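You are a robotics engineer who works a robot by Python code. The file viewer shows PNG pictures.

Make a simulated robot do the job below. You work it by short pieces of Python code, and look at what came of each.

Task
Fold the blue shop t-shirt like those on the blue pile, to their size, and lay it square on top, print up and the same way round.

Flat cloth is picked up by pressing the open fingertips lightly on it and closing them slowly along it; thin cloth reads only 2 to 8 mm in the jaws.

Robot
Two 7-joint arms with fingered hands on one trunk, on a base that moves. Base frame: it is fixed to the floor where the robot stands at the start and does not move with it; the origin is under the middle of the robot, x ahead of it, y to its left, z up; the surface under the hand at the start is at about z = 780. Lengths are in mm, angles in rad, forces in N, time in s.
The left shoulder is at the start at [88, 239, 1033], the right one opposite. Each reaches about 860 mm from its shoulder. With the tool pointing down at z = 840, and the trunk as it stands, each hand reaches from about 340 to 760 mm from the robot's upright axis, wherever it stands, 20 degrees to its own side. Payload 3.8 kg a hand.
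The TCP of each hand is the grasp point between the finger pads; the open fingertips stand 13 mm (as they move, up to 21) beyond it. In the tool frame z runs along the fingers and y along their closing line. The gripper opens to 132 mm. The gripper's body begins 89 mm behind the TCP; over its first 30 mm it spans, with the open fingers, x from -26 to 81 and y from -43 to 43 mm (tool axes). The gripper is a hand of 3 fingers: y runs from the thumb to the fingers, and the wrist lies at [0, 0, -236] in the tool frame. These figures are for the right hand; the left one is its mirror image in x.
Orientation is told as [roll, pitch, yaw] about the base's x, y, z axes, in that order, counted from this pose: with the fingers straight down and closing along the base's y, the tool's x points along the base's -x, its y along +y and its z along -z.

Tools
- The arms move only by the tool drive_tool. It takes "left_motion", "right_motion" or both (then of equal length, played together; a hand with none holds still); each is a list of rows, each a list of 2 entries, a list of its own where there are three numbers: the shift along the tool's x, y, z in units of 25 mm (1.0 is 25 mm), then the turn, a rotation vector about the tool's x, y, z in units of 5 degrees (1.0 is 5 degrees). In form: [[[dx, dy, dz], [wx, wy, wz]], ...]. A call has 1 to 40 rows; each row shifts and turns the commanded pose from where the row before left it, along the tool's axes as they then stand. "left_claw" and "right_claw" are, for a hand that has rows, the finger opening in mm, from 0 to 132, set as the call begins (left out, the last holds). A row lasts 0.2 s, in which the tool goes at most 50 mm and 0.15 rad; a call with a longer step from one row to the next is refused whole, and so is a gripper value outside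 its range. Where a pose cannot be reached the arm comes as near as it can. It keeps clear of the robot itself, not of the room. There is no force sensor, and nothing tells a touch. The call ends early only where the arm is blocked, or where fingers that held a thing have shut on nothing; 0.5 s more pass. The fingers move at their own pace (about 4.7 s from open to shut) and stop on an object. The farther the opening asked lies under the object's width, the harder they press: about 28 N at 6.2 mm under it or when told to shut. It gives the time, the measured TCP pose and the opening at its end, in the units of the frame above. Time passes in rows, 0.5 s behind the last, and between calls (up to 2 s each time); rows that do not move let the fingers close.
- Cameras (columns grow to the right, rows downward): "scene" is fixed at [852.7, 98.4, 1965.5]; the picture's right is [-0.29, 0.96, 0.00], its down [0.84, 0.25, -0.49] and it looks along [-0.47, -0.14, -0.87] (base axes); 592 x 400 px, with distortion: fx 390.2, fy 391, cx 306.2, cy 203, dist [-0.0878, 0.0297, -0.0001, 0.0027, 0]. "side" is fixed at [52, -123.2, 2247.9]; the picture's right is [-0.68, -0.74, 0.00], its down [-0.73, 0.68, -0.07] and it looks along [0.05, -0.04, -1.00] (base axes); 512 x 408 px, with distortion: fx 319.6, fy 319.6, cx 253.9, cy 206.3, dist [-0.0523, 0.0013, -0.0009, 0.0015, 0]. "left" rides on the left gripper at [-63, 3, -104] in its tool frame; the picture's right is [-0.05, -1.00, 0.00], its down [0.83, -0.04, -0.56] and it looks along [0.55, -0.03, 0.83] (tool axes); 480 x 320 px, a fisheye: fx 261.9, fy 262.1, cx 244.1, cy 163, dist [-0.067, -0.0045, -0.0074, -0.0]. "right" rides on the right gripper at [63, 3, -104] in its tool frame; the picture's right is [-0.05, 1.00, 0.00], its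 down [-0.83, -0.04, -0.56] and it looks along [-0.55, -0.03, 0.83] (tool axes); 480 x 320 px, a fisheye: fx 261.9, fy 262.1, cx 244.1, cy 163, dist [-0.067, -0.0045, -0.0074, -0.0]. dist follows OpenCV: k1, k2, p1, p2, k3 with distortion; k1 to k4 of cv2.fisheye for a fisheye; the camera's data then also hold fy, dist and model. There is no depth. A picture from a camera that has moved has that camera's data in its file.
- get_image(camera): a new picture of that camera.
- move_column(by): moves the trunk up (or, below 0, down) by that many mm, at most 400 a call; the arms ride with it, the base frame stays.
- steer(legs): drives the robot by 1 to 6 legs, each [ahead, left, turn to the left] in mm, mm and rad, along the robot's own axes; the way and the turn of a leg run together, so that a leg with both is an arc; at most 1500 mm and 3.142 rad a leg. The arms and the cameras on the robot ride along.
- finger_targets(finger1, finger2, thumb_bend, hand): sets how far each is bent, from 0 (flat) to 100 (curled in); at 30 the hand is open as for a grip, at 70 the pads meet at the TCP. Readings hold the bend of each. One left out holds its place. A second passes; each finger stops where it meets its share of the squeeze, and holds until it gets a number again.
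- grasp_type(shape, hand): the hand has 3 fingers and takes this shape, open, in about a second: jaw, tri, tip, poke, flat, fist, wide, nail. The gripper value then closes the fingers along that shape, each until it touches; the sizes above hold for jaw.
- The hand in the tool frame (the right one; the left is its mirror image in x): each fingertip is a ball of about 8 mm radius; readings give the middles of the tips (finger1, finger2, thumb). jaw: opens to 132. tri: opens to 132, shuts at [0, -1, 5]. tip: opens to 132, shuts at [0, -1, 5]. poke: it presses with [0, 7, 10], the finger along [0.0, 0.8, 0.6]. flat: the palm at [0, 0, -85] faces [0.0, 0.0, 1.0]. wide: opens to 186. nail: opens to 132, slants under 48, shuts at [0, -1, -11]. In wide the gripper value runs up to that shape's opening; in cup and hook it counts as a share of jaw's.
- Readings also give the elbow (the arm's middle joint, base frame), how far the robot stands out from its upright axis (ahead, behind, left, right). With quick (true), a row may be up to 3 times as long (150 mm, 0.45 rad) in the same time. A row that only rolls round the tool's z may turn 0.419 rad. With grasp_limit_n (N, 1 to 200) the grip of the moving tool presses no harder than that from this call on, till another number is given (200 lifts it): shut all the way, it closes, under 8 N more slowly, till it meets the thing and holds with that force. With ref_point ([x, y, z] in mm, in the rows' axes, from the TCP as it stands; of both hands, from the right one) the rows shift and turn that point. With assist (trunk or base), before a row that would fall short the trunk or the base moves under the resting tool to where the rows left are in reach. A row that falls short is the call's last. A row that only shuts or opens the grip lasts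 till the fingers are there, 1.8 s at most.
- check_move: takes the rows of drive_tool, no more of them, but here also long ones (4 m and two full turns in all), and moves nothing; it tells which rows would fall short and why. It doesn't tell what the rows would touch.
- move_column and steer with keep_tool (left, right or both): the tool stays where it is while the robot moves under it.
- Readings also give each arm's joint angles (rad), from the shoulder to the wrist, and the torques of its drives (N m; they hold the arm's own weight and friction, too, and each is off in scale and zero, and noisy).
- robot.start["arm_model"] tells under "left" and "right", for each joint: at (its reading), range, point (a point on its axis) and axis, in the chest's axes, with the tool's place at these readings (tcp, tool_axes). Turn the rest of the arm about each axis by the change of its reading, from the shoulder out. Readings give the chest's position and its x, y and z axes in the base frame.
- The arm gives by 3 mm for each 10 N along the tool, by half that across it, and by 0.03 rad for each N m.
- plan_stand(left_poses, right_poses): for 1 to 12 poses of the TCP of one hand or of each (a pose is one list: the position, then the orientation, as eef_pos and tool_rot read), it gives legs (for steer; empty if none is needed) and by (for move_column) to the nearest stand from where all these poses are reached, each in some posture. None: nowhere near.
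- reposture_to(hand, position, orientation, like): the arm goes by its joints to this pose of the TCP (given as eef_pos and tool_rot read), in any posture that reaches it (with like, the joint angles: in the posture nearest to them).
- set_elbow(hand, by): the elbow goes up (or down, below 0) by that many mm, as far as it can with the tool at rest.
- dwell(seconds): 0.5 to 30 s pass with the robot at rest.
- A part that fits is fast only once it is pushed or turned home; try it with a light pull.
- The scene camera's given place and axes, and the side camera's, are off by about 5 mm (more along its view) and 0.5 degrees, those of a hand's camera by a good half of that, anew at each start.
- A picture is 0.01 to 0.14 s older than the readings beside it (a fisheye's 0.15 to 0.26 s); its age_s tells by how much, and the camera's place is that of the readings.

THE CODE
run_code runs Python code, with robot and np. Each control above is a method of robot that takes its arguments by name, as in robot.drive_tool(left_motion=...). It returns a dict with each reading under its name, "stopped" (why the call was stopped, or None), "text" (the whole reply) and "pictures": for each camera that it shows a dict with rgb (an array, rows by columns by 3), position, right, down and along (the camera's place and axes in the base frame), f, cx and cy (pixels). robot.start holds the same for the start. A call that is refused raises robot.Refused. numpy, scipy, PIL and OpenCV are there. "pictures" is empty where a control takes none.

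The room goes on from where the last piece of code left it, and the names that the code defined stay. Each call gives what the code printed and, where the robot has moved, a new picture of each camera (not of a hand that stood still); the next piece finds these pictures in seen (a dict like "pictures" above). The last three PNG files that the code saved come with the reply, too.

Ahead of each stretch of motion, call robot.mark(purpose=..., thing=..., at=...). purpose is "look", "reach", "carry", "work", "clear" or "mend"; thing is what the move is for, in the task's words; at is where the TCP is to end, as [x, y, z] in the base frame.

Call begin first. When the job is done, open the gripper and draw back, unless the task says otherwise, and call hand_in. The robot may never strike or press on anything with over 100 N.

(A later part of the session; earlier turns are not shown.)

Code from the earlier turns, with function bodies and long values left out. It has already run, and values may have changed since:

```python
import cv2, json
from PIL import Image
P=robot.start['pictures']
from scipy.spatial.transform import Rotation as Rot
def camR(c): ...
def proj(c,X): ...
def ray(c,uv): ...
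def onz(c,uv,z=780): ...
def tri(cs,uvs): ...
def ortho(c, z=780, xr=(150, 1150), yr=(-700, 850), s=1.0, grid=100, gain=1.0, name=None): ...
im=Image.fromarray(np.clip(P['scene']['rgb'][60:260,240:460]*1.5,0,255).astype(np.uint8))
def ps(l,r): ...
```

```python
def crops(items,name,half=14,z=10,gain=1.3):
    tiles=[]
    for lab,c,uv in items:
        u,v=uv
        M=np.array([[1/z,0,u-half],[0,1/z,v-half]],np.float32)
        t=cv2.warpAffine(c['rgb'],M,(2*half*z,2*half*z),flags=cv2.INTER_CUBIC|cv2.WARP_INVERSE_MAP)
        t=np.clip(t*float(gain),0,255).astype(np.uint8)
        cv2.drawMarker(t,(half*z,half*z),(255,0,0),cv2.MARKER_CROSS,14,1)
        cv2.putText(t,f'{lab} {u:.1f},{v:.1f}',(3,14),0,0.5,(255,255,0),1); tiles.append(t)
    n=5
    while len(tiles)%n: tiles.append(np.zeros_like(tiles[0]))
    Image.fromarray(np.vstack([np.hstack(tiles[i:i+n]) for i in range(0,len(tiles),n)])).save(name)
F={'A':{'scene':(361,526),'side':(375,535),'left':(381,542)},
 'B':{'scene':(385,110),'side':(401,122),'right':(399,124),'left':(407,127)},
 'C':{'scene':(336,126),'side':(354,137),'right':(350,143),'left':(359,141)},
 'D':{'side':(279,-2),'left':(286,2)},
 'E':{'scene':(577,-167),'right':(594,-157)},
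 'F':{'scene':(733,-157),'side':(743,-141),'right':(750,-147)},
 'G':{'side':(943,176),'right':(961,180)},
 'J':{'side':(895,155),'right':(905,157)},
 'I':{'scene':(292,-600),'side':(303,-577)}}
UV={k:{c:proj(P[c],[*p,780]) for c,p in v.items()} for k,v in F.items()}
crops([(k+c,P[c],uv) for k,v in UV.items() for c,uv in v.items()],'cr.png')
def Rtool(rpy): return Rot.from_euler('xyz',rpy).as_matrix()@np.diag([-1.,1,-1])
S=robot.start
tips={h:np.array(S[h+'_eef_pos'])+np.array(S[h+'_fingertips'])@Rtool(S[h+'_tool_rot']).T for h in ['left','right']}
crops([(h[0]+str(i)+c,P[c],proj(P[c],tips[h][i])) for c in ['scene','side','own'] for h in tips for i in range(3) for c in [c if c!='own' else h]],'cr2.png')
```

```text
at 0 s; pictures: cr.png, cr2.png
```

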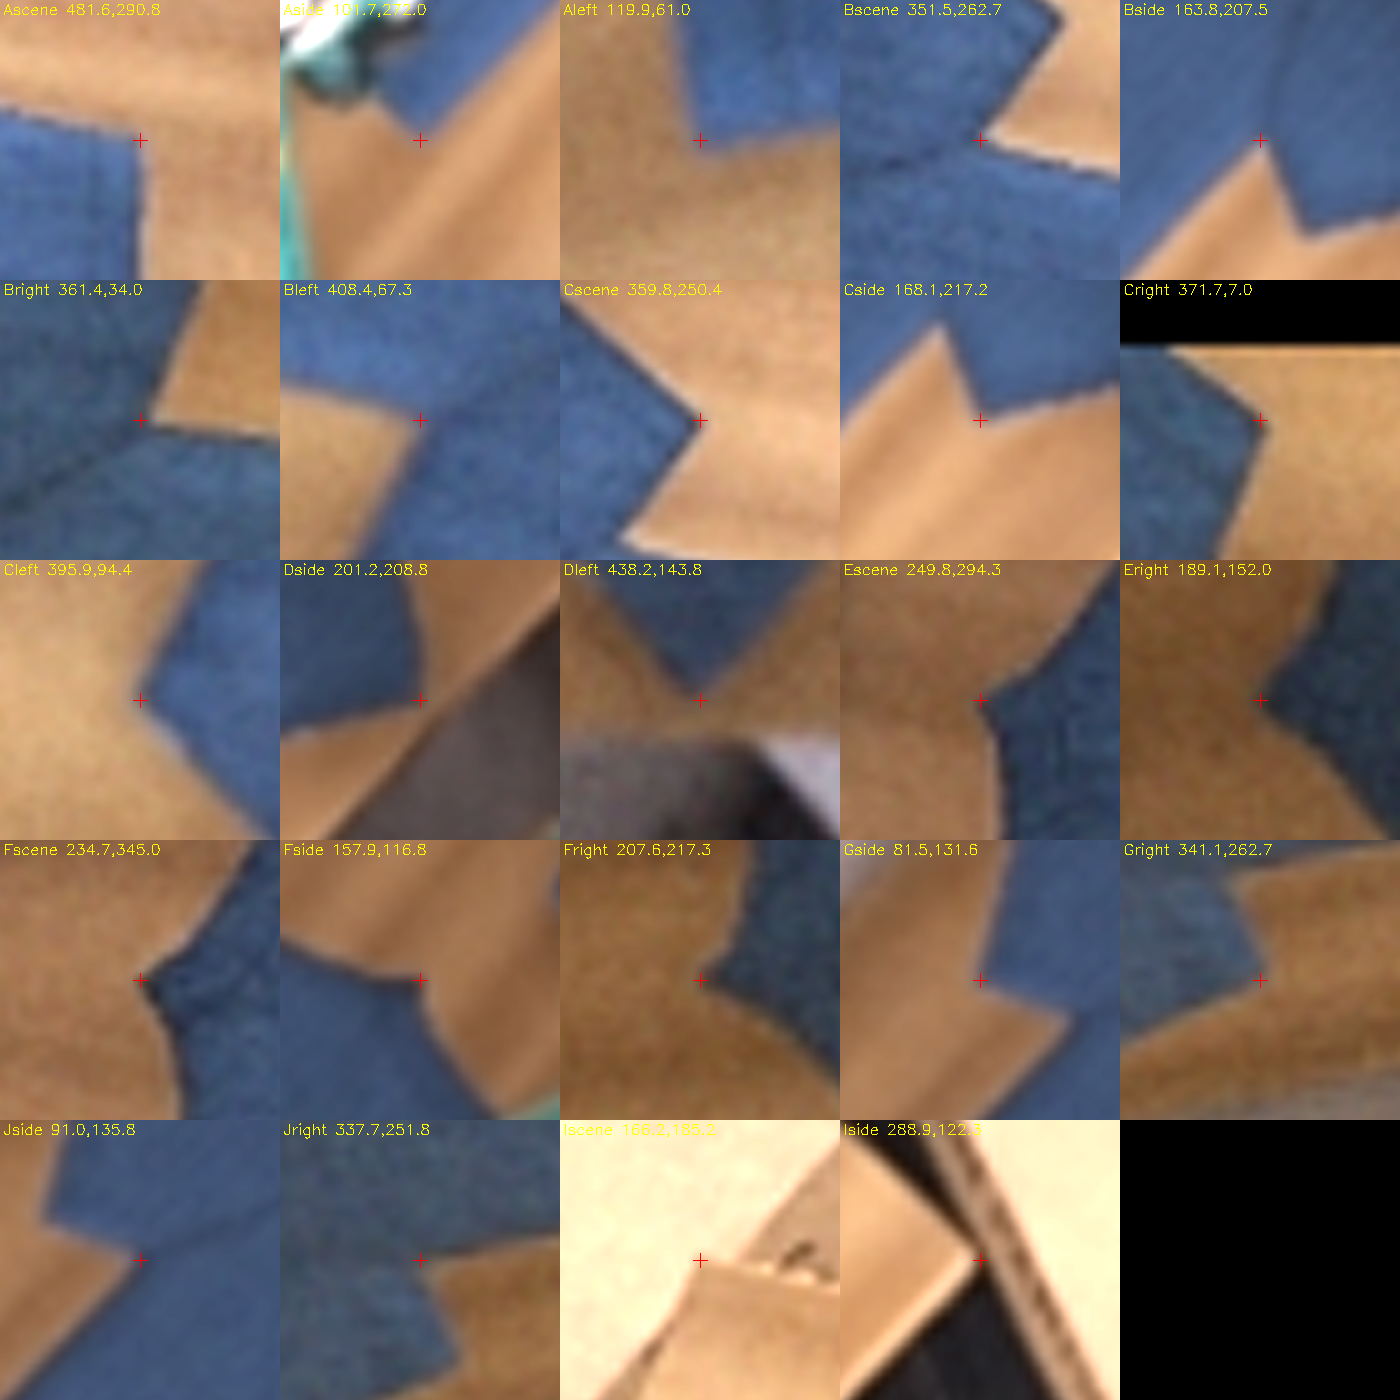

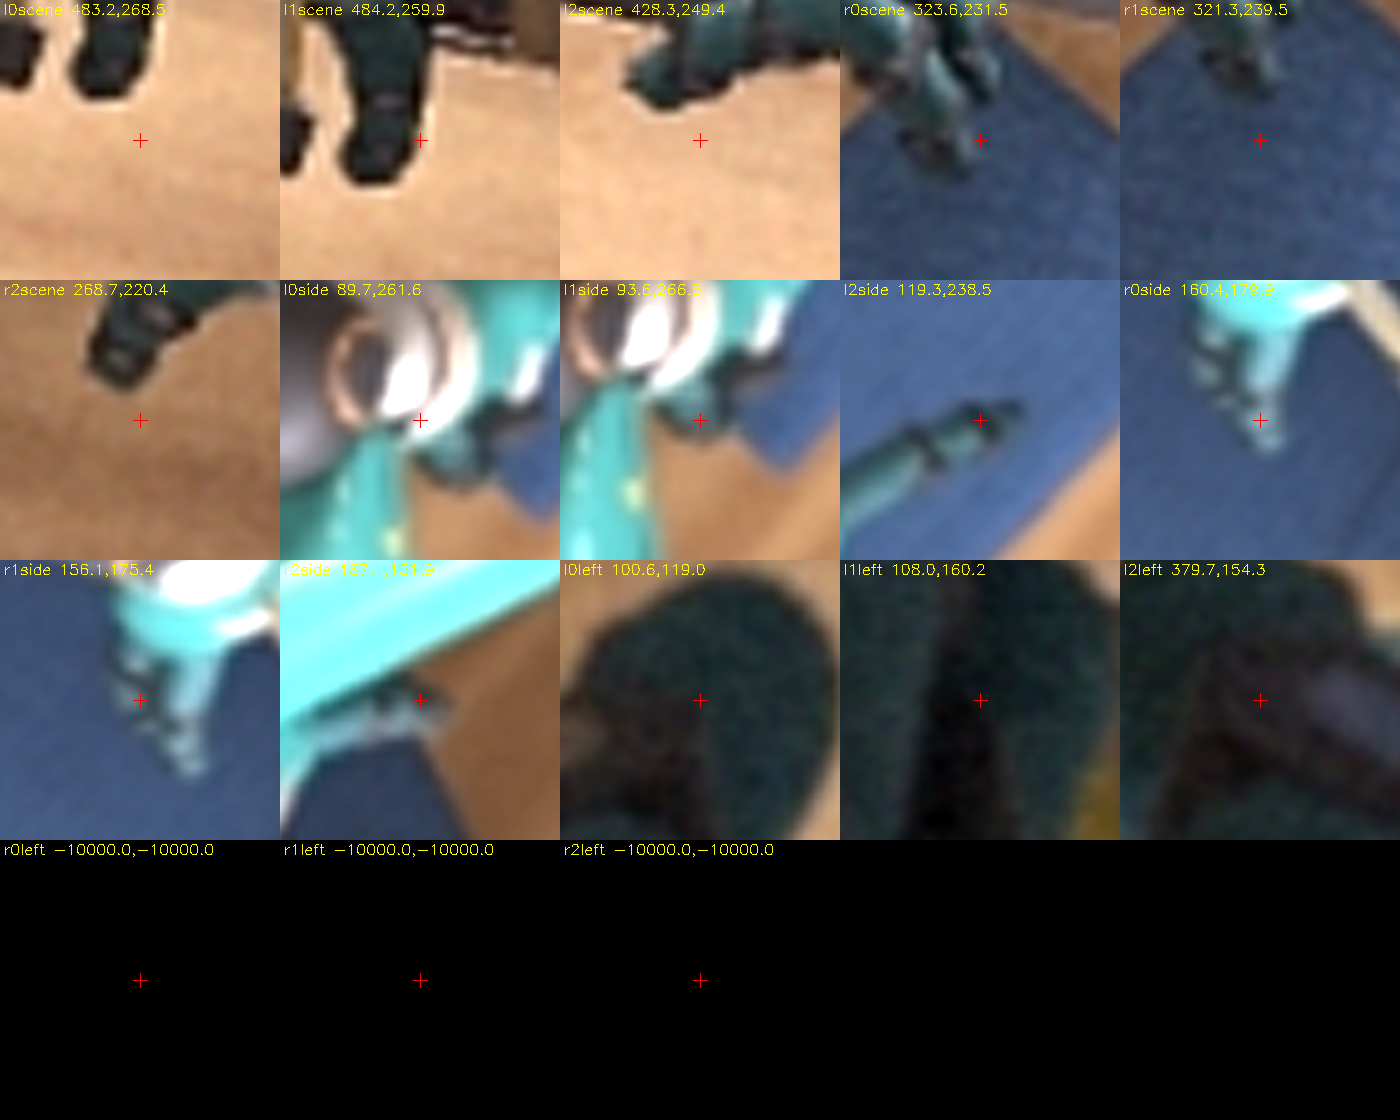

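```python
from scipy.optimize import least_squares
corr={('A','scene'):(.3,0),('A','side'):(.3,.3),('A','left'):(0,1.8),('B','scene'):(.3,.3),('B','side'):(.4,0),('B','right'):(.7,.6),('B','left'):(.3,.2),
('C','scene'):(.2,.2),('C','side'):(0,.6),('C','right'):(1,.2),('C','left'):(-.3,0),('D','side'):(.8,.5),('D','left'):(0,.4),('E','scene'):(-.3,0),('E','right'):(-.4,0),
('F','scene'):(-.2,0),('F','side'):(.3,-.2),('F','right'):(-.6,.5),('G','side'):(-.5,.5),('G','right'):(1.2,-.3),('J','side'):(0,-.3),('J','right'):(0,.6),('I','scene'):(0,0),('I','side'):(.3,-.3)}
OB=[(k,c,UV[k][c]+np.array(corr[(k,c)])) for k in UV for c in UV[k]]
keys=list(UV); cams=['scene','side','left','right']
def adj(c,p):
    c=dict(c); R=camR(c); R2=Rot.from_rotvec(p[3:6]).as_matrix()@R
    c['position']=c['position']+p[:3]@R; c['right'],c['down'],c['along']=R2; return c
tipobs=[('scene',tips['left'][0],(479.8,261.8),1.5),('scene',tips['right'][2],(266.8,214.5),1.5),('side',tips['left'][2],(120.8,237.8),1.5),('side',tips['right'][0],(160.8,181),1.5)]
def res(x):
    C={c:adj(P[c],x[6*i:6*i+6]) for i,c in enumerate(cams)}; z=x[24]; r=[]
    for k,c,uv in OB:
        i=keys.index(k); r+=list((proj(C[c],[x[25+2*i],x[26+2*i],z-(2 if k=='I' else 0)])-uv)/0.5)
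    for c,X,uv,s in tipobs: r+=list((proj(C[c],X)-uv)/s)
    for i,c in enumerate(cams):
        a,b=(np.array([5,5,8]),0.0087) if i<2 else (4,0.008)
        r+=list(x[6*i:6*i+3]/a)+list(x[6*i+3:6*i+6]/b)
    r.append((z-782)/4)
    return np.array(r)
x0=np.r_[np.zeros(24),782,np.array([list(F[k].values())[-1] for k in keys]).ravel()]
sol=least_squares(res,x0,x_scale=np.r_[np.tile([1,1,1,.002,.002,.002],4),np.ones(1+2*len(keys))]);x=sol.x
print(np.round(x[:24].reshape(4,6)*[1,1,1,57.3,57.3,57.3],2),x[24]);print({k:np.round(x[25+2*i:27+2*i]) for i,k in enumerate(keys)});print(np.round(res(x),1))
CP={c:x[6*i:6*i+6] for i,c in enumerate(cams)}
def cam(pics,k): return adj(pics[k],CP[k])
C0={k:cam(P,k) for k in cams}
for k in ['scene','side','right']: ortho(C0[k],z=782,xr=(200,1100),yr=(-620,620),s=1.3,name=f'o_{k}.png',gain=1.3)
```

```text
[[ 1.05  4.26 -2.12  0.56 -0.31 -0.03]
 [ 0.39 -0.31 -6.73 -0.07  0.08 -0.03]
 [ 1.17  2.7  -0.15  0.17 -0.1  -0.58]
 [ 0.77 -0.51  5.89  0.1  -0.05  0.13]] 783.5718257104586
{'A': array([377., 537.]), 'B': array([402., 122.]), 'C': array([354., 139.]), 'D': array([279.,  -2.]), 'E': array([ 593., -155.]), 'F': array([ 747., -145.]), 'G': array([950., 180.]), 'J': array([900., 155.]), 'I': array([ 308., -581.])}
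[ 0.  -0.3 -0.4  0.   0.1 -0.1 -0.6 -0.3 -0.   0.6  0.8  0.1  0.8 -0.
  0.3  0.3  0.4  0.4 -1.1  0.3 -0.9  0.  -0.4 -0.2  0.1  0.2 -0.   0.4
 -0.1 -0.2  0.1  0.2  0.7 -0.4  0.2 -0.  -0.2 -0.5  0.  -0.5  0.3  0.4
  0.   0.4  0.2 -0.4 -0.3 -0.6  0.   0.6 -0.3  0.4 -0.2  0.7  0.3 -0.3
  0.2  0.9 -0.3  1.1 -0.6 -0.1  0.1 -0.1 -0.8 -0.1  0.2 -0.1  0.3  0.7
 -0.   0.4 -0.2 -1.3  0.2 -0.1  1.5  0.2 -0.1  0.3  0.4]
at 0 s; pictures: o_scene.png, o_side.png, o_right.png
```

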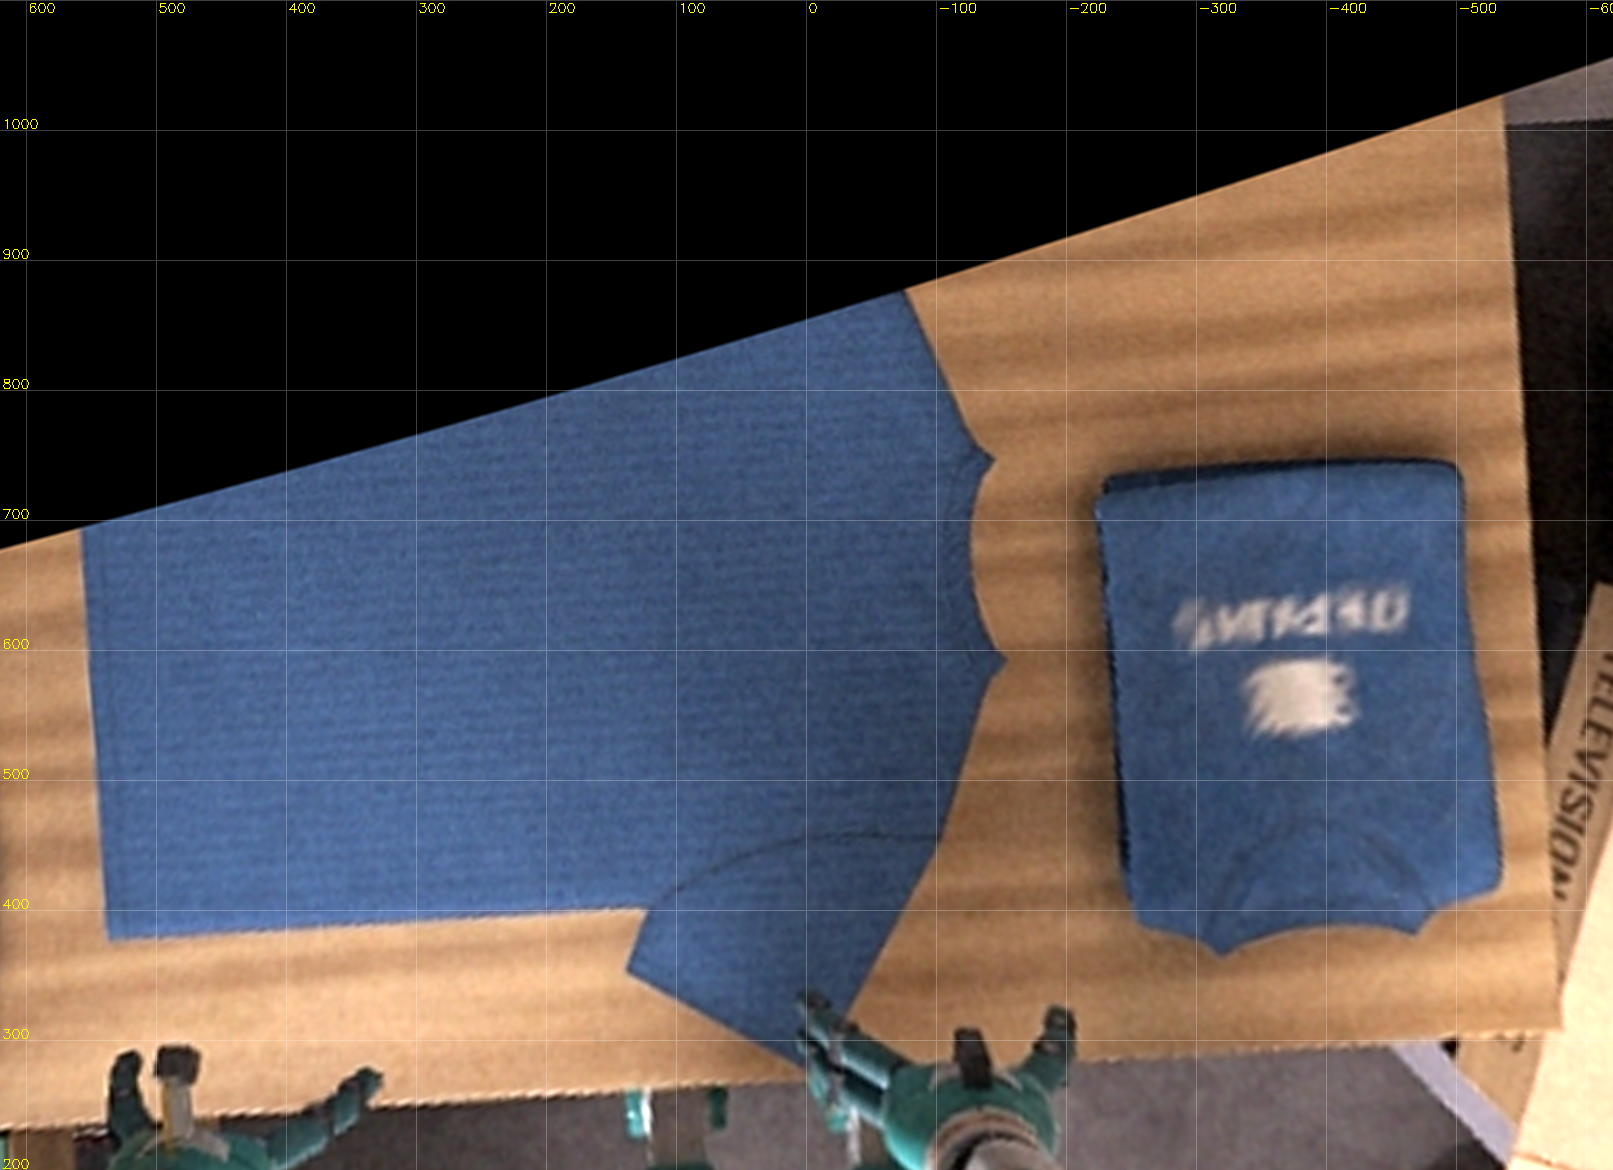

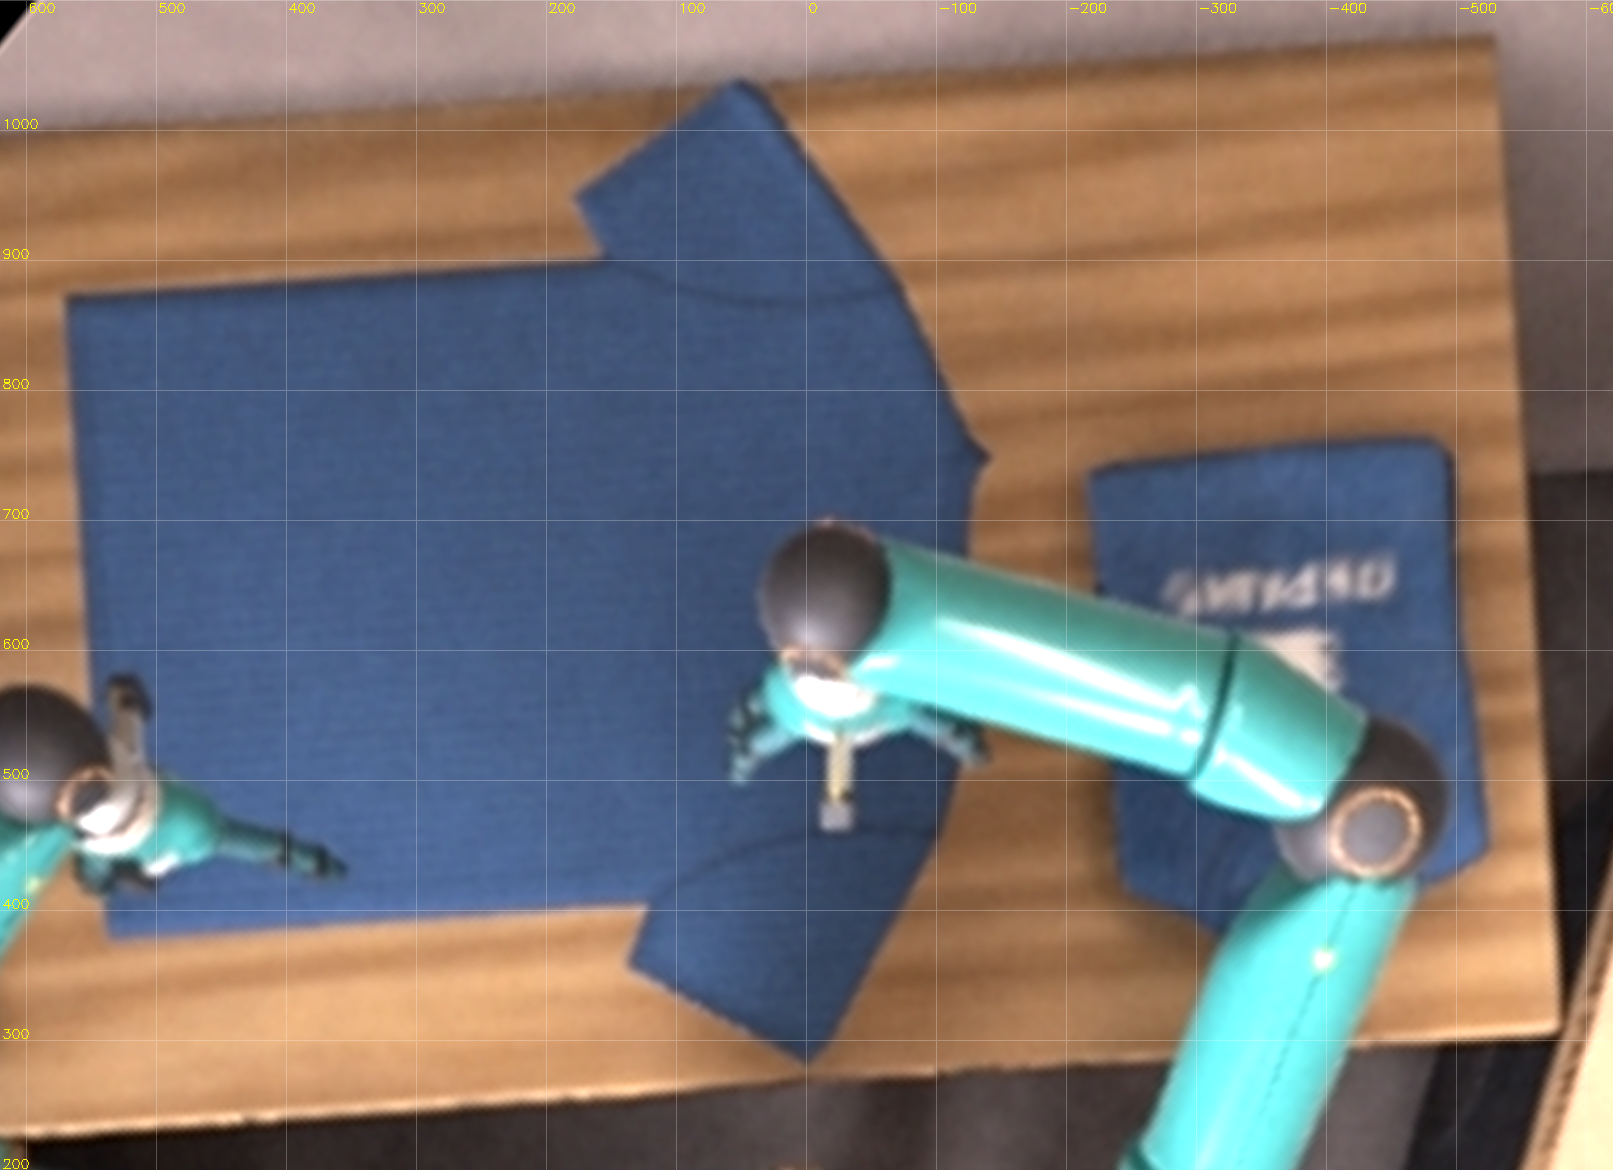

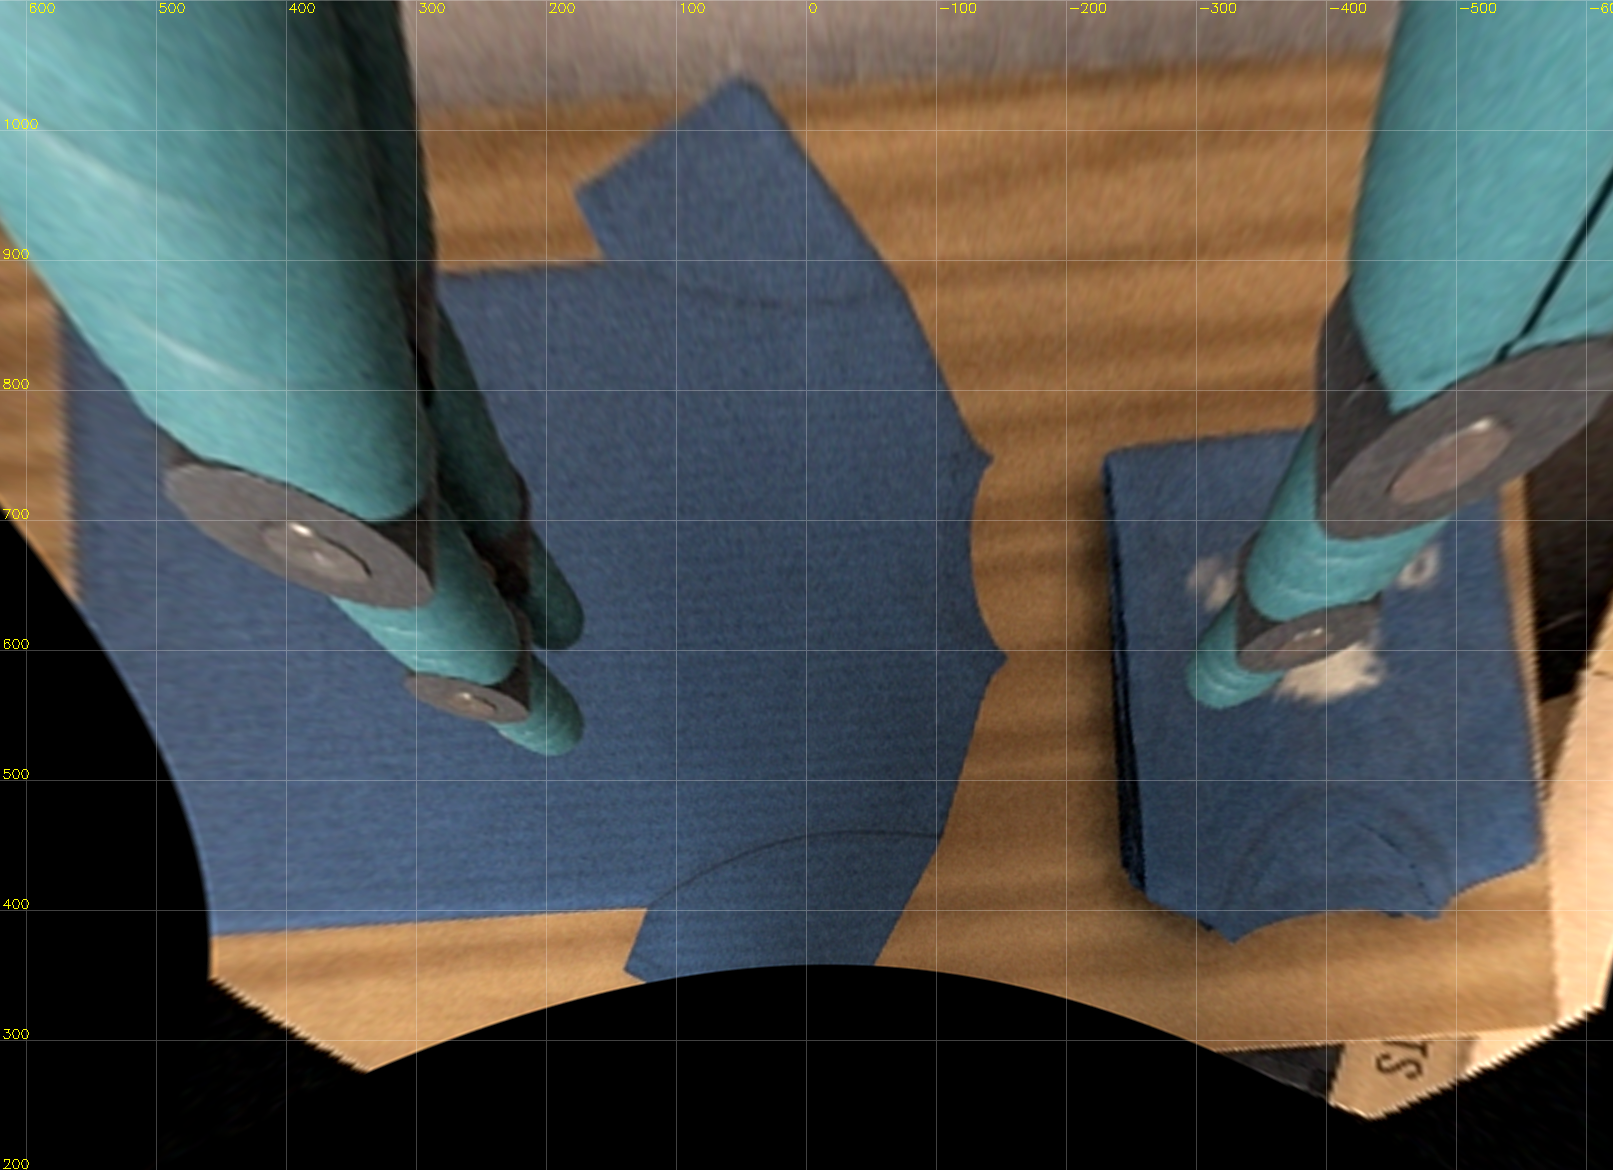

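```python
def px2w(p,xr=(200,1100),yr=(-620,620),s=1.3,z=782): return np.array([xr[1]-p[1]/s,yr[1]-p[0]/s,z])
def tri_o(d):
    return tri([C0[k] for k in d],[proj(C0[k],px2w(p)) for k,p in d.items()])
print(tri_o({'scene':(1222,955),'right':(1233,942)}))
print(tri_o({'scene':(1417,934),'right':(1439,917)}))
print(tri_o({'scene':(1500,886),'right':(1538,858),'side':(1488,853)}))
print(tri_o({'scene':(1400,607),'right':(1417,567),'side':(1380,578)}))
print(tri_o({'scene':(1097,512),'right':(1108,455),'side':(1089,476)}))
print(tri_o({'scene':(1140,920),'right':(1147,897),'side':(1126,887)}))
ims=[ortho(C0[k],z=808,xr=(340,800),yr=(-560,-180),s=1.6,grid=50,gain=1.6) for k in ['scene','side','right']]
Image.fromarray(np.hstack(ims)).save('pile.png')
im=Image.fromarray(np.clip(P['right']['rgb'][30:240,0:200]*2.2,0,255).astype(np.uint8)); im.resize((im.width*6,im.height*6),Image.LANCZOS).save('r_crop.png')
im=Image.fromarray(np.clip(P['scene']['rgb'][195:345,115:265]*1.8,0,255).astype(np.uint8)); im.resize((im.width*8,im.height*8),Image.LANCZOS).save('sc_crop.png')
```

```text
(array([ 375.27140914, -311.49986475,  805.02885183]), [0.4, 0.4])
(array([ 392.80972429, -456.78679149,  808.14877417]), [0.8, 0.8])
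(array([ 433.37528693, -513.95566123,  818.5087054 ]), [1.3, 1.2, 1.0])
(array([ 640.5528326 , -436.80181959,  814.53946149]), [4.4, 2.6, 2.8])
(array([ 712.59236329, -213.97504603,  821.09411105]), [1.7, 1.7, 3.1])
(array([ 407.47471041, -243.47033028,  818.80224537]), [2.3, 2.1, 1.2])
at 0 s; pictures: pile.png, r_crop.png, sc_crop.png
```

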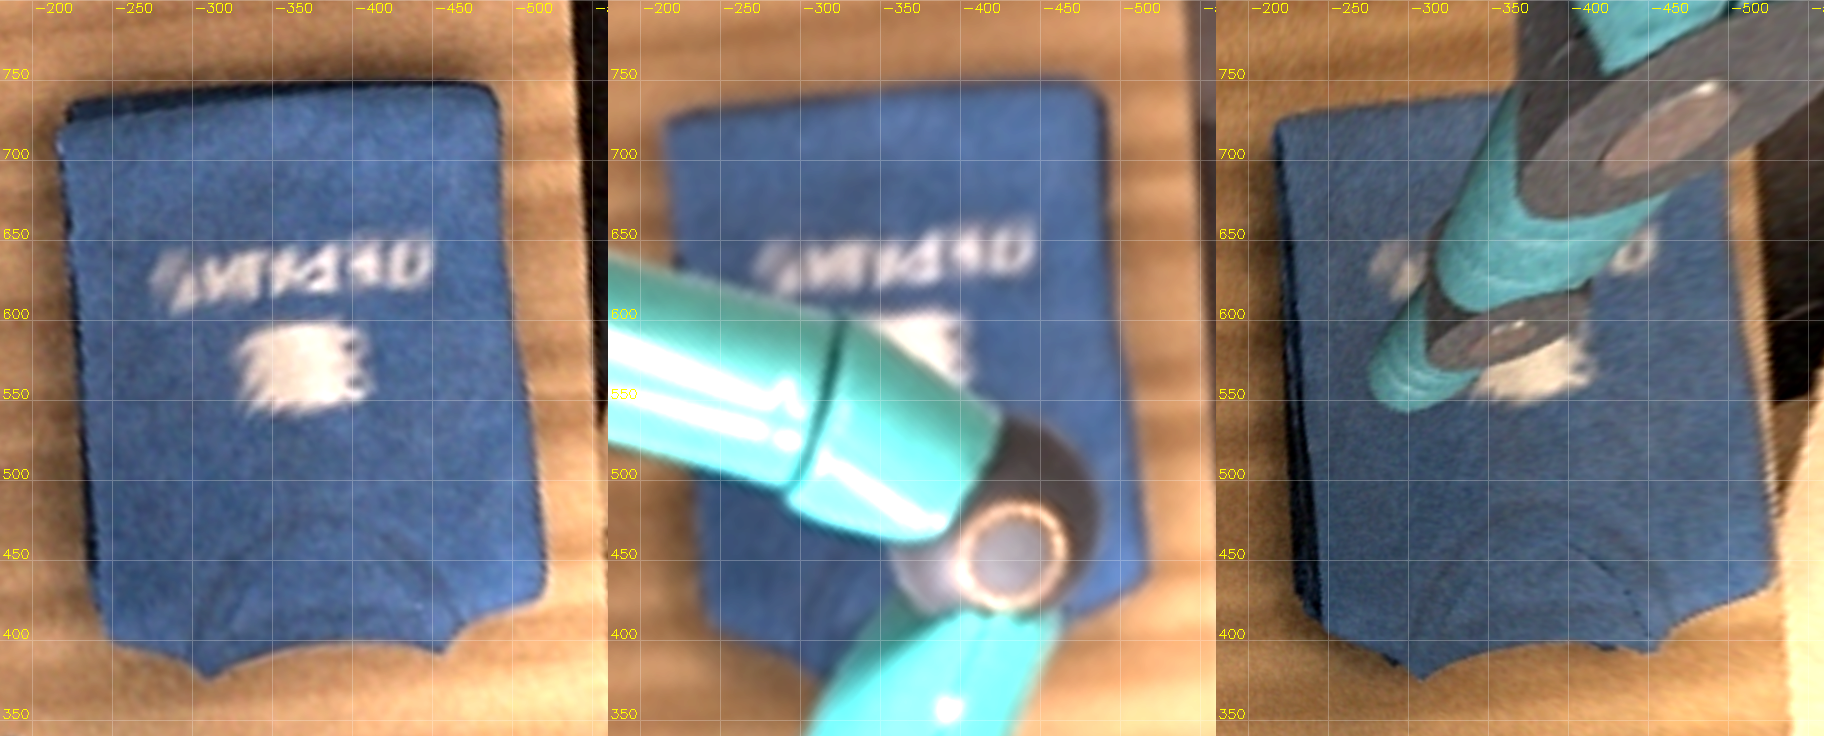

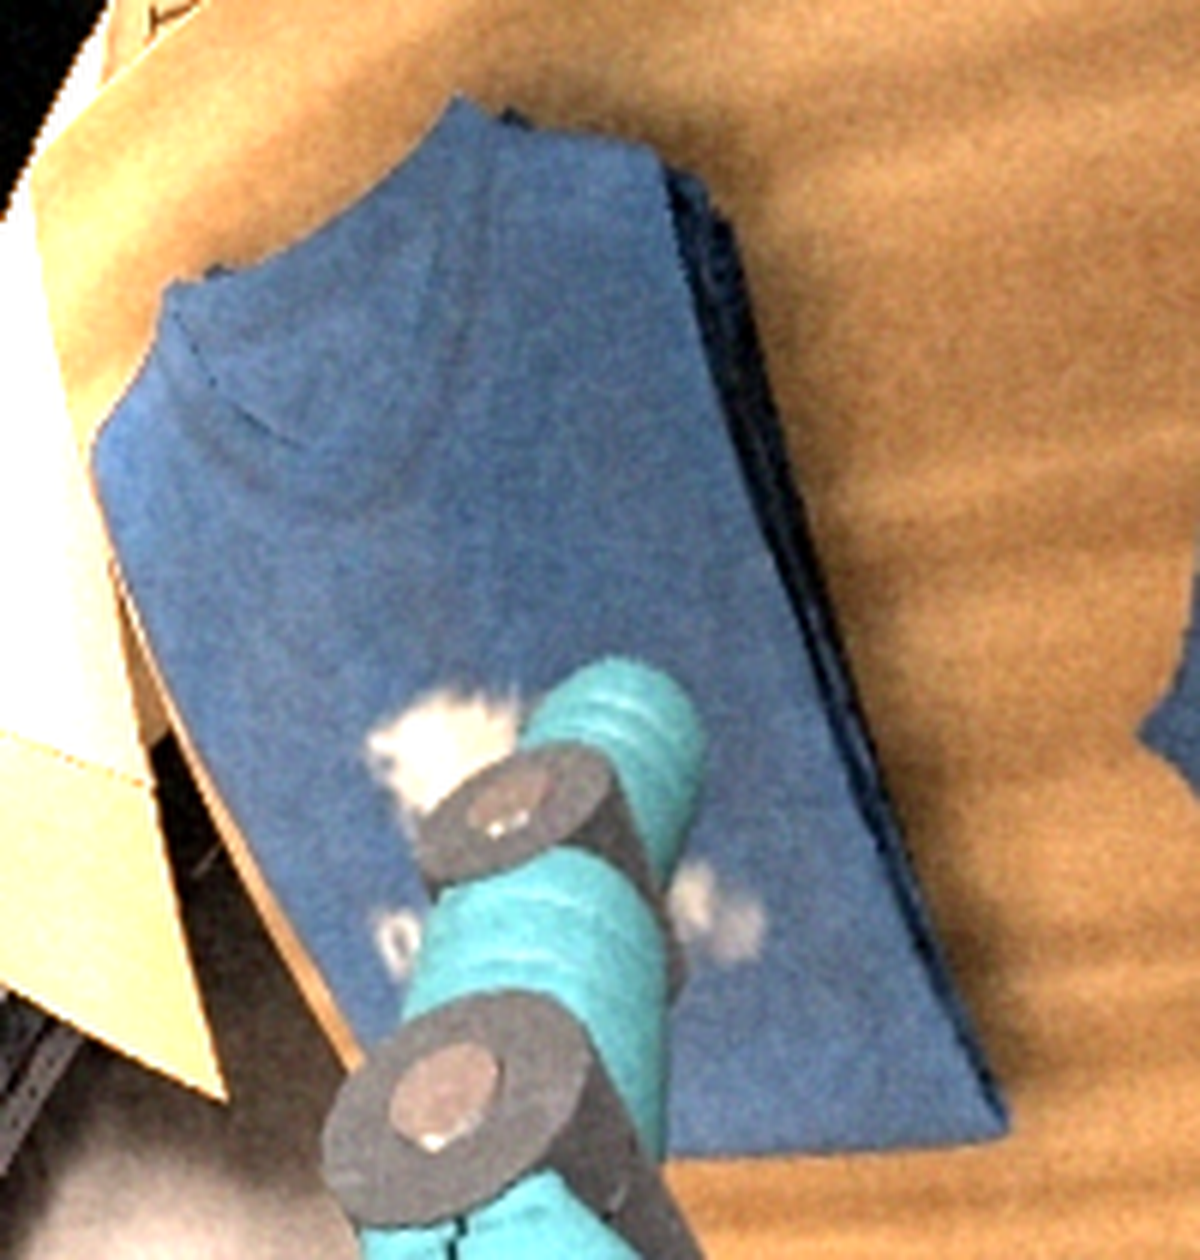

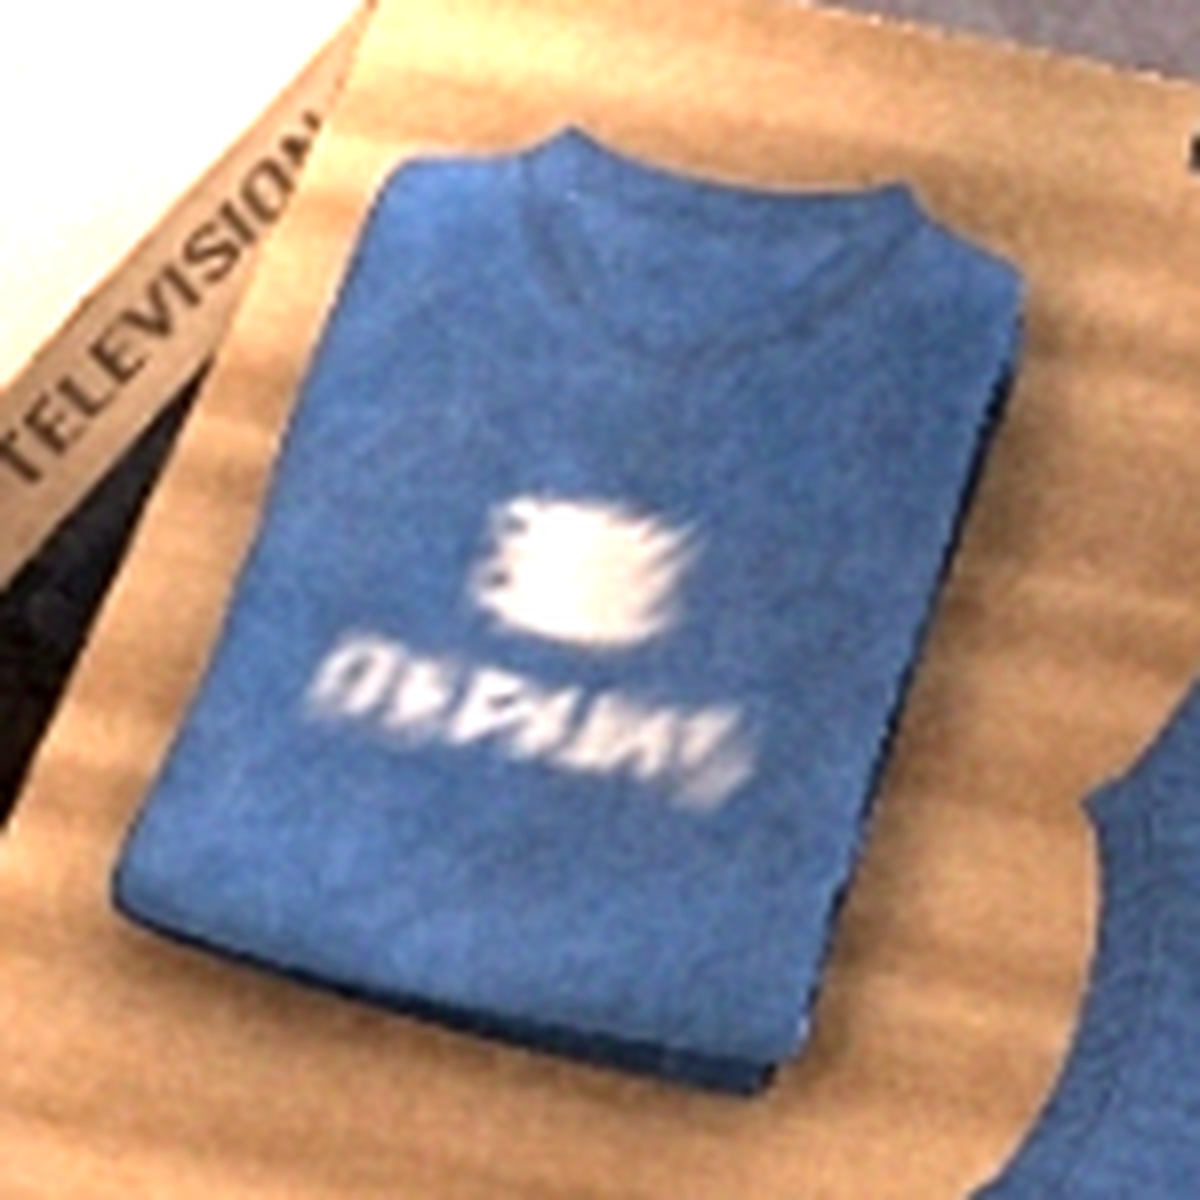

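```python
def pose(st,h): return np.array(st[h+'_eef_pos'],float),Rtool(st[h+'_tool_rot'])
def rows_between(p0,R0,path):
    rows=[]
    for p,R in path:
        d=R0.T@(np.asarray(p,float)-p0)/25; w=Rot.from_matrix(R0.T@R).as_rotvec()/np.radians(5)
        rows.append([[float(a) for a in d],[float(a) for a in w]]); p0,R0=np.asarray(p,float),R
    return rows
for xx in [660,700,740,780,820]:
    p0,R0=pose(S,'right')
    o=robot.check_move(right_motion=rows_between(p0,R0,[([xx,-239,800],Rtool([0,0,0]))]))
    print(xx,o['text'])
print(o.keys())
ortho(C0['side'],z=0,xr=(-900,700),yr=(-1200,1200),s=0.6,name='f_side.png',gain=1.8)
ortho(C0['scene'],z=0,xr=(-1200,400),yr=(-1200,1200),s=0.6,name='f_scene.png',gain=1.8)
ortho(C0['left'],z=0,xr=(-1200,400),yr=(-1200,1200),s=0.6,name='f_left.png',gain=1.8)
```

```text
660 every row is in reach
right fingertips at the last pose, as now bent (base frame): [[648.0, -165.0, 795.0], [672.0, -165.0, 795.0], [660.0, -314.0, 796.0]]
700 every row is in reach
right fingertips at the last pose, as now bent (base frame): [[688.0, -165.0, 795.0], [712.0, -165.0, 795.0], [700.0, -314.0, 796.0]]
740 right hand would fall short: row 1 (row 1: the arm is stretched; short by 31.0 mm and 0.0 rad; no clear posture reaches the last pose from here; it does with the base 100.0 mm ahead and 0.0 to the left; it does with the tool turned by [0.367, -0.367, 0.0] rad about the base axes; with assist the robot looks for a place from which the rows are in reach)
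right fingertips at the last pose, as now bent (base frame): [[728.0, -166.0, 795.0], [752.0, -166.0, 795.0], [740.0, -315.0, 796.0]]
780 right hand would fall short: row 1 (row 1: the arm is stretched; short by 85.0 mm and 0.0 rad; no clear posture reaches the last pose from here; it does with the base 100.0 mm ahead and 0.0 to the left and the trunk moved by -150.0; it does with the tool turned by [0.0, -0.524, 0.0] rad about the base axes; with assist the robot looks for a place from which the rows are in reach)
right fingertips at the last pose, as now bent (base frame): [[768.0, -166.0, 795.0], [792.0, -166.0, 795.0], [780.0, -315.0, 796.0]]
820 right hand would fall short: row 1 (row 1: the arm is stretched; short by 136.0 mm and 0.0 rad; no clear posture reaches the last pose from here; it does with the base 200.0 mm ahead and 0.0 to the left; with assist the robot looks for a place from which the rows are in reach)
right fingertips at the last pose, as now bent (base frame): [[808.0, -165.0, 795.0], [832.0, -166.0, 795.0], [820.0, -314.0, 796.0]]
dict_keys(['stopped', 'text', 'right hand would fall short', 'right fingertips at the last pose, as now bent (base frame)', 'pictures'])
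at 0 s; pictures: scene, side, f_side.png, f_scene.png, f_left.png
```

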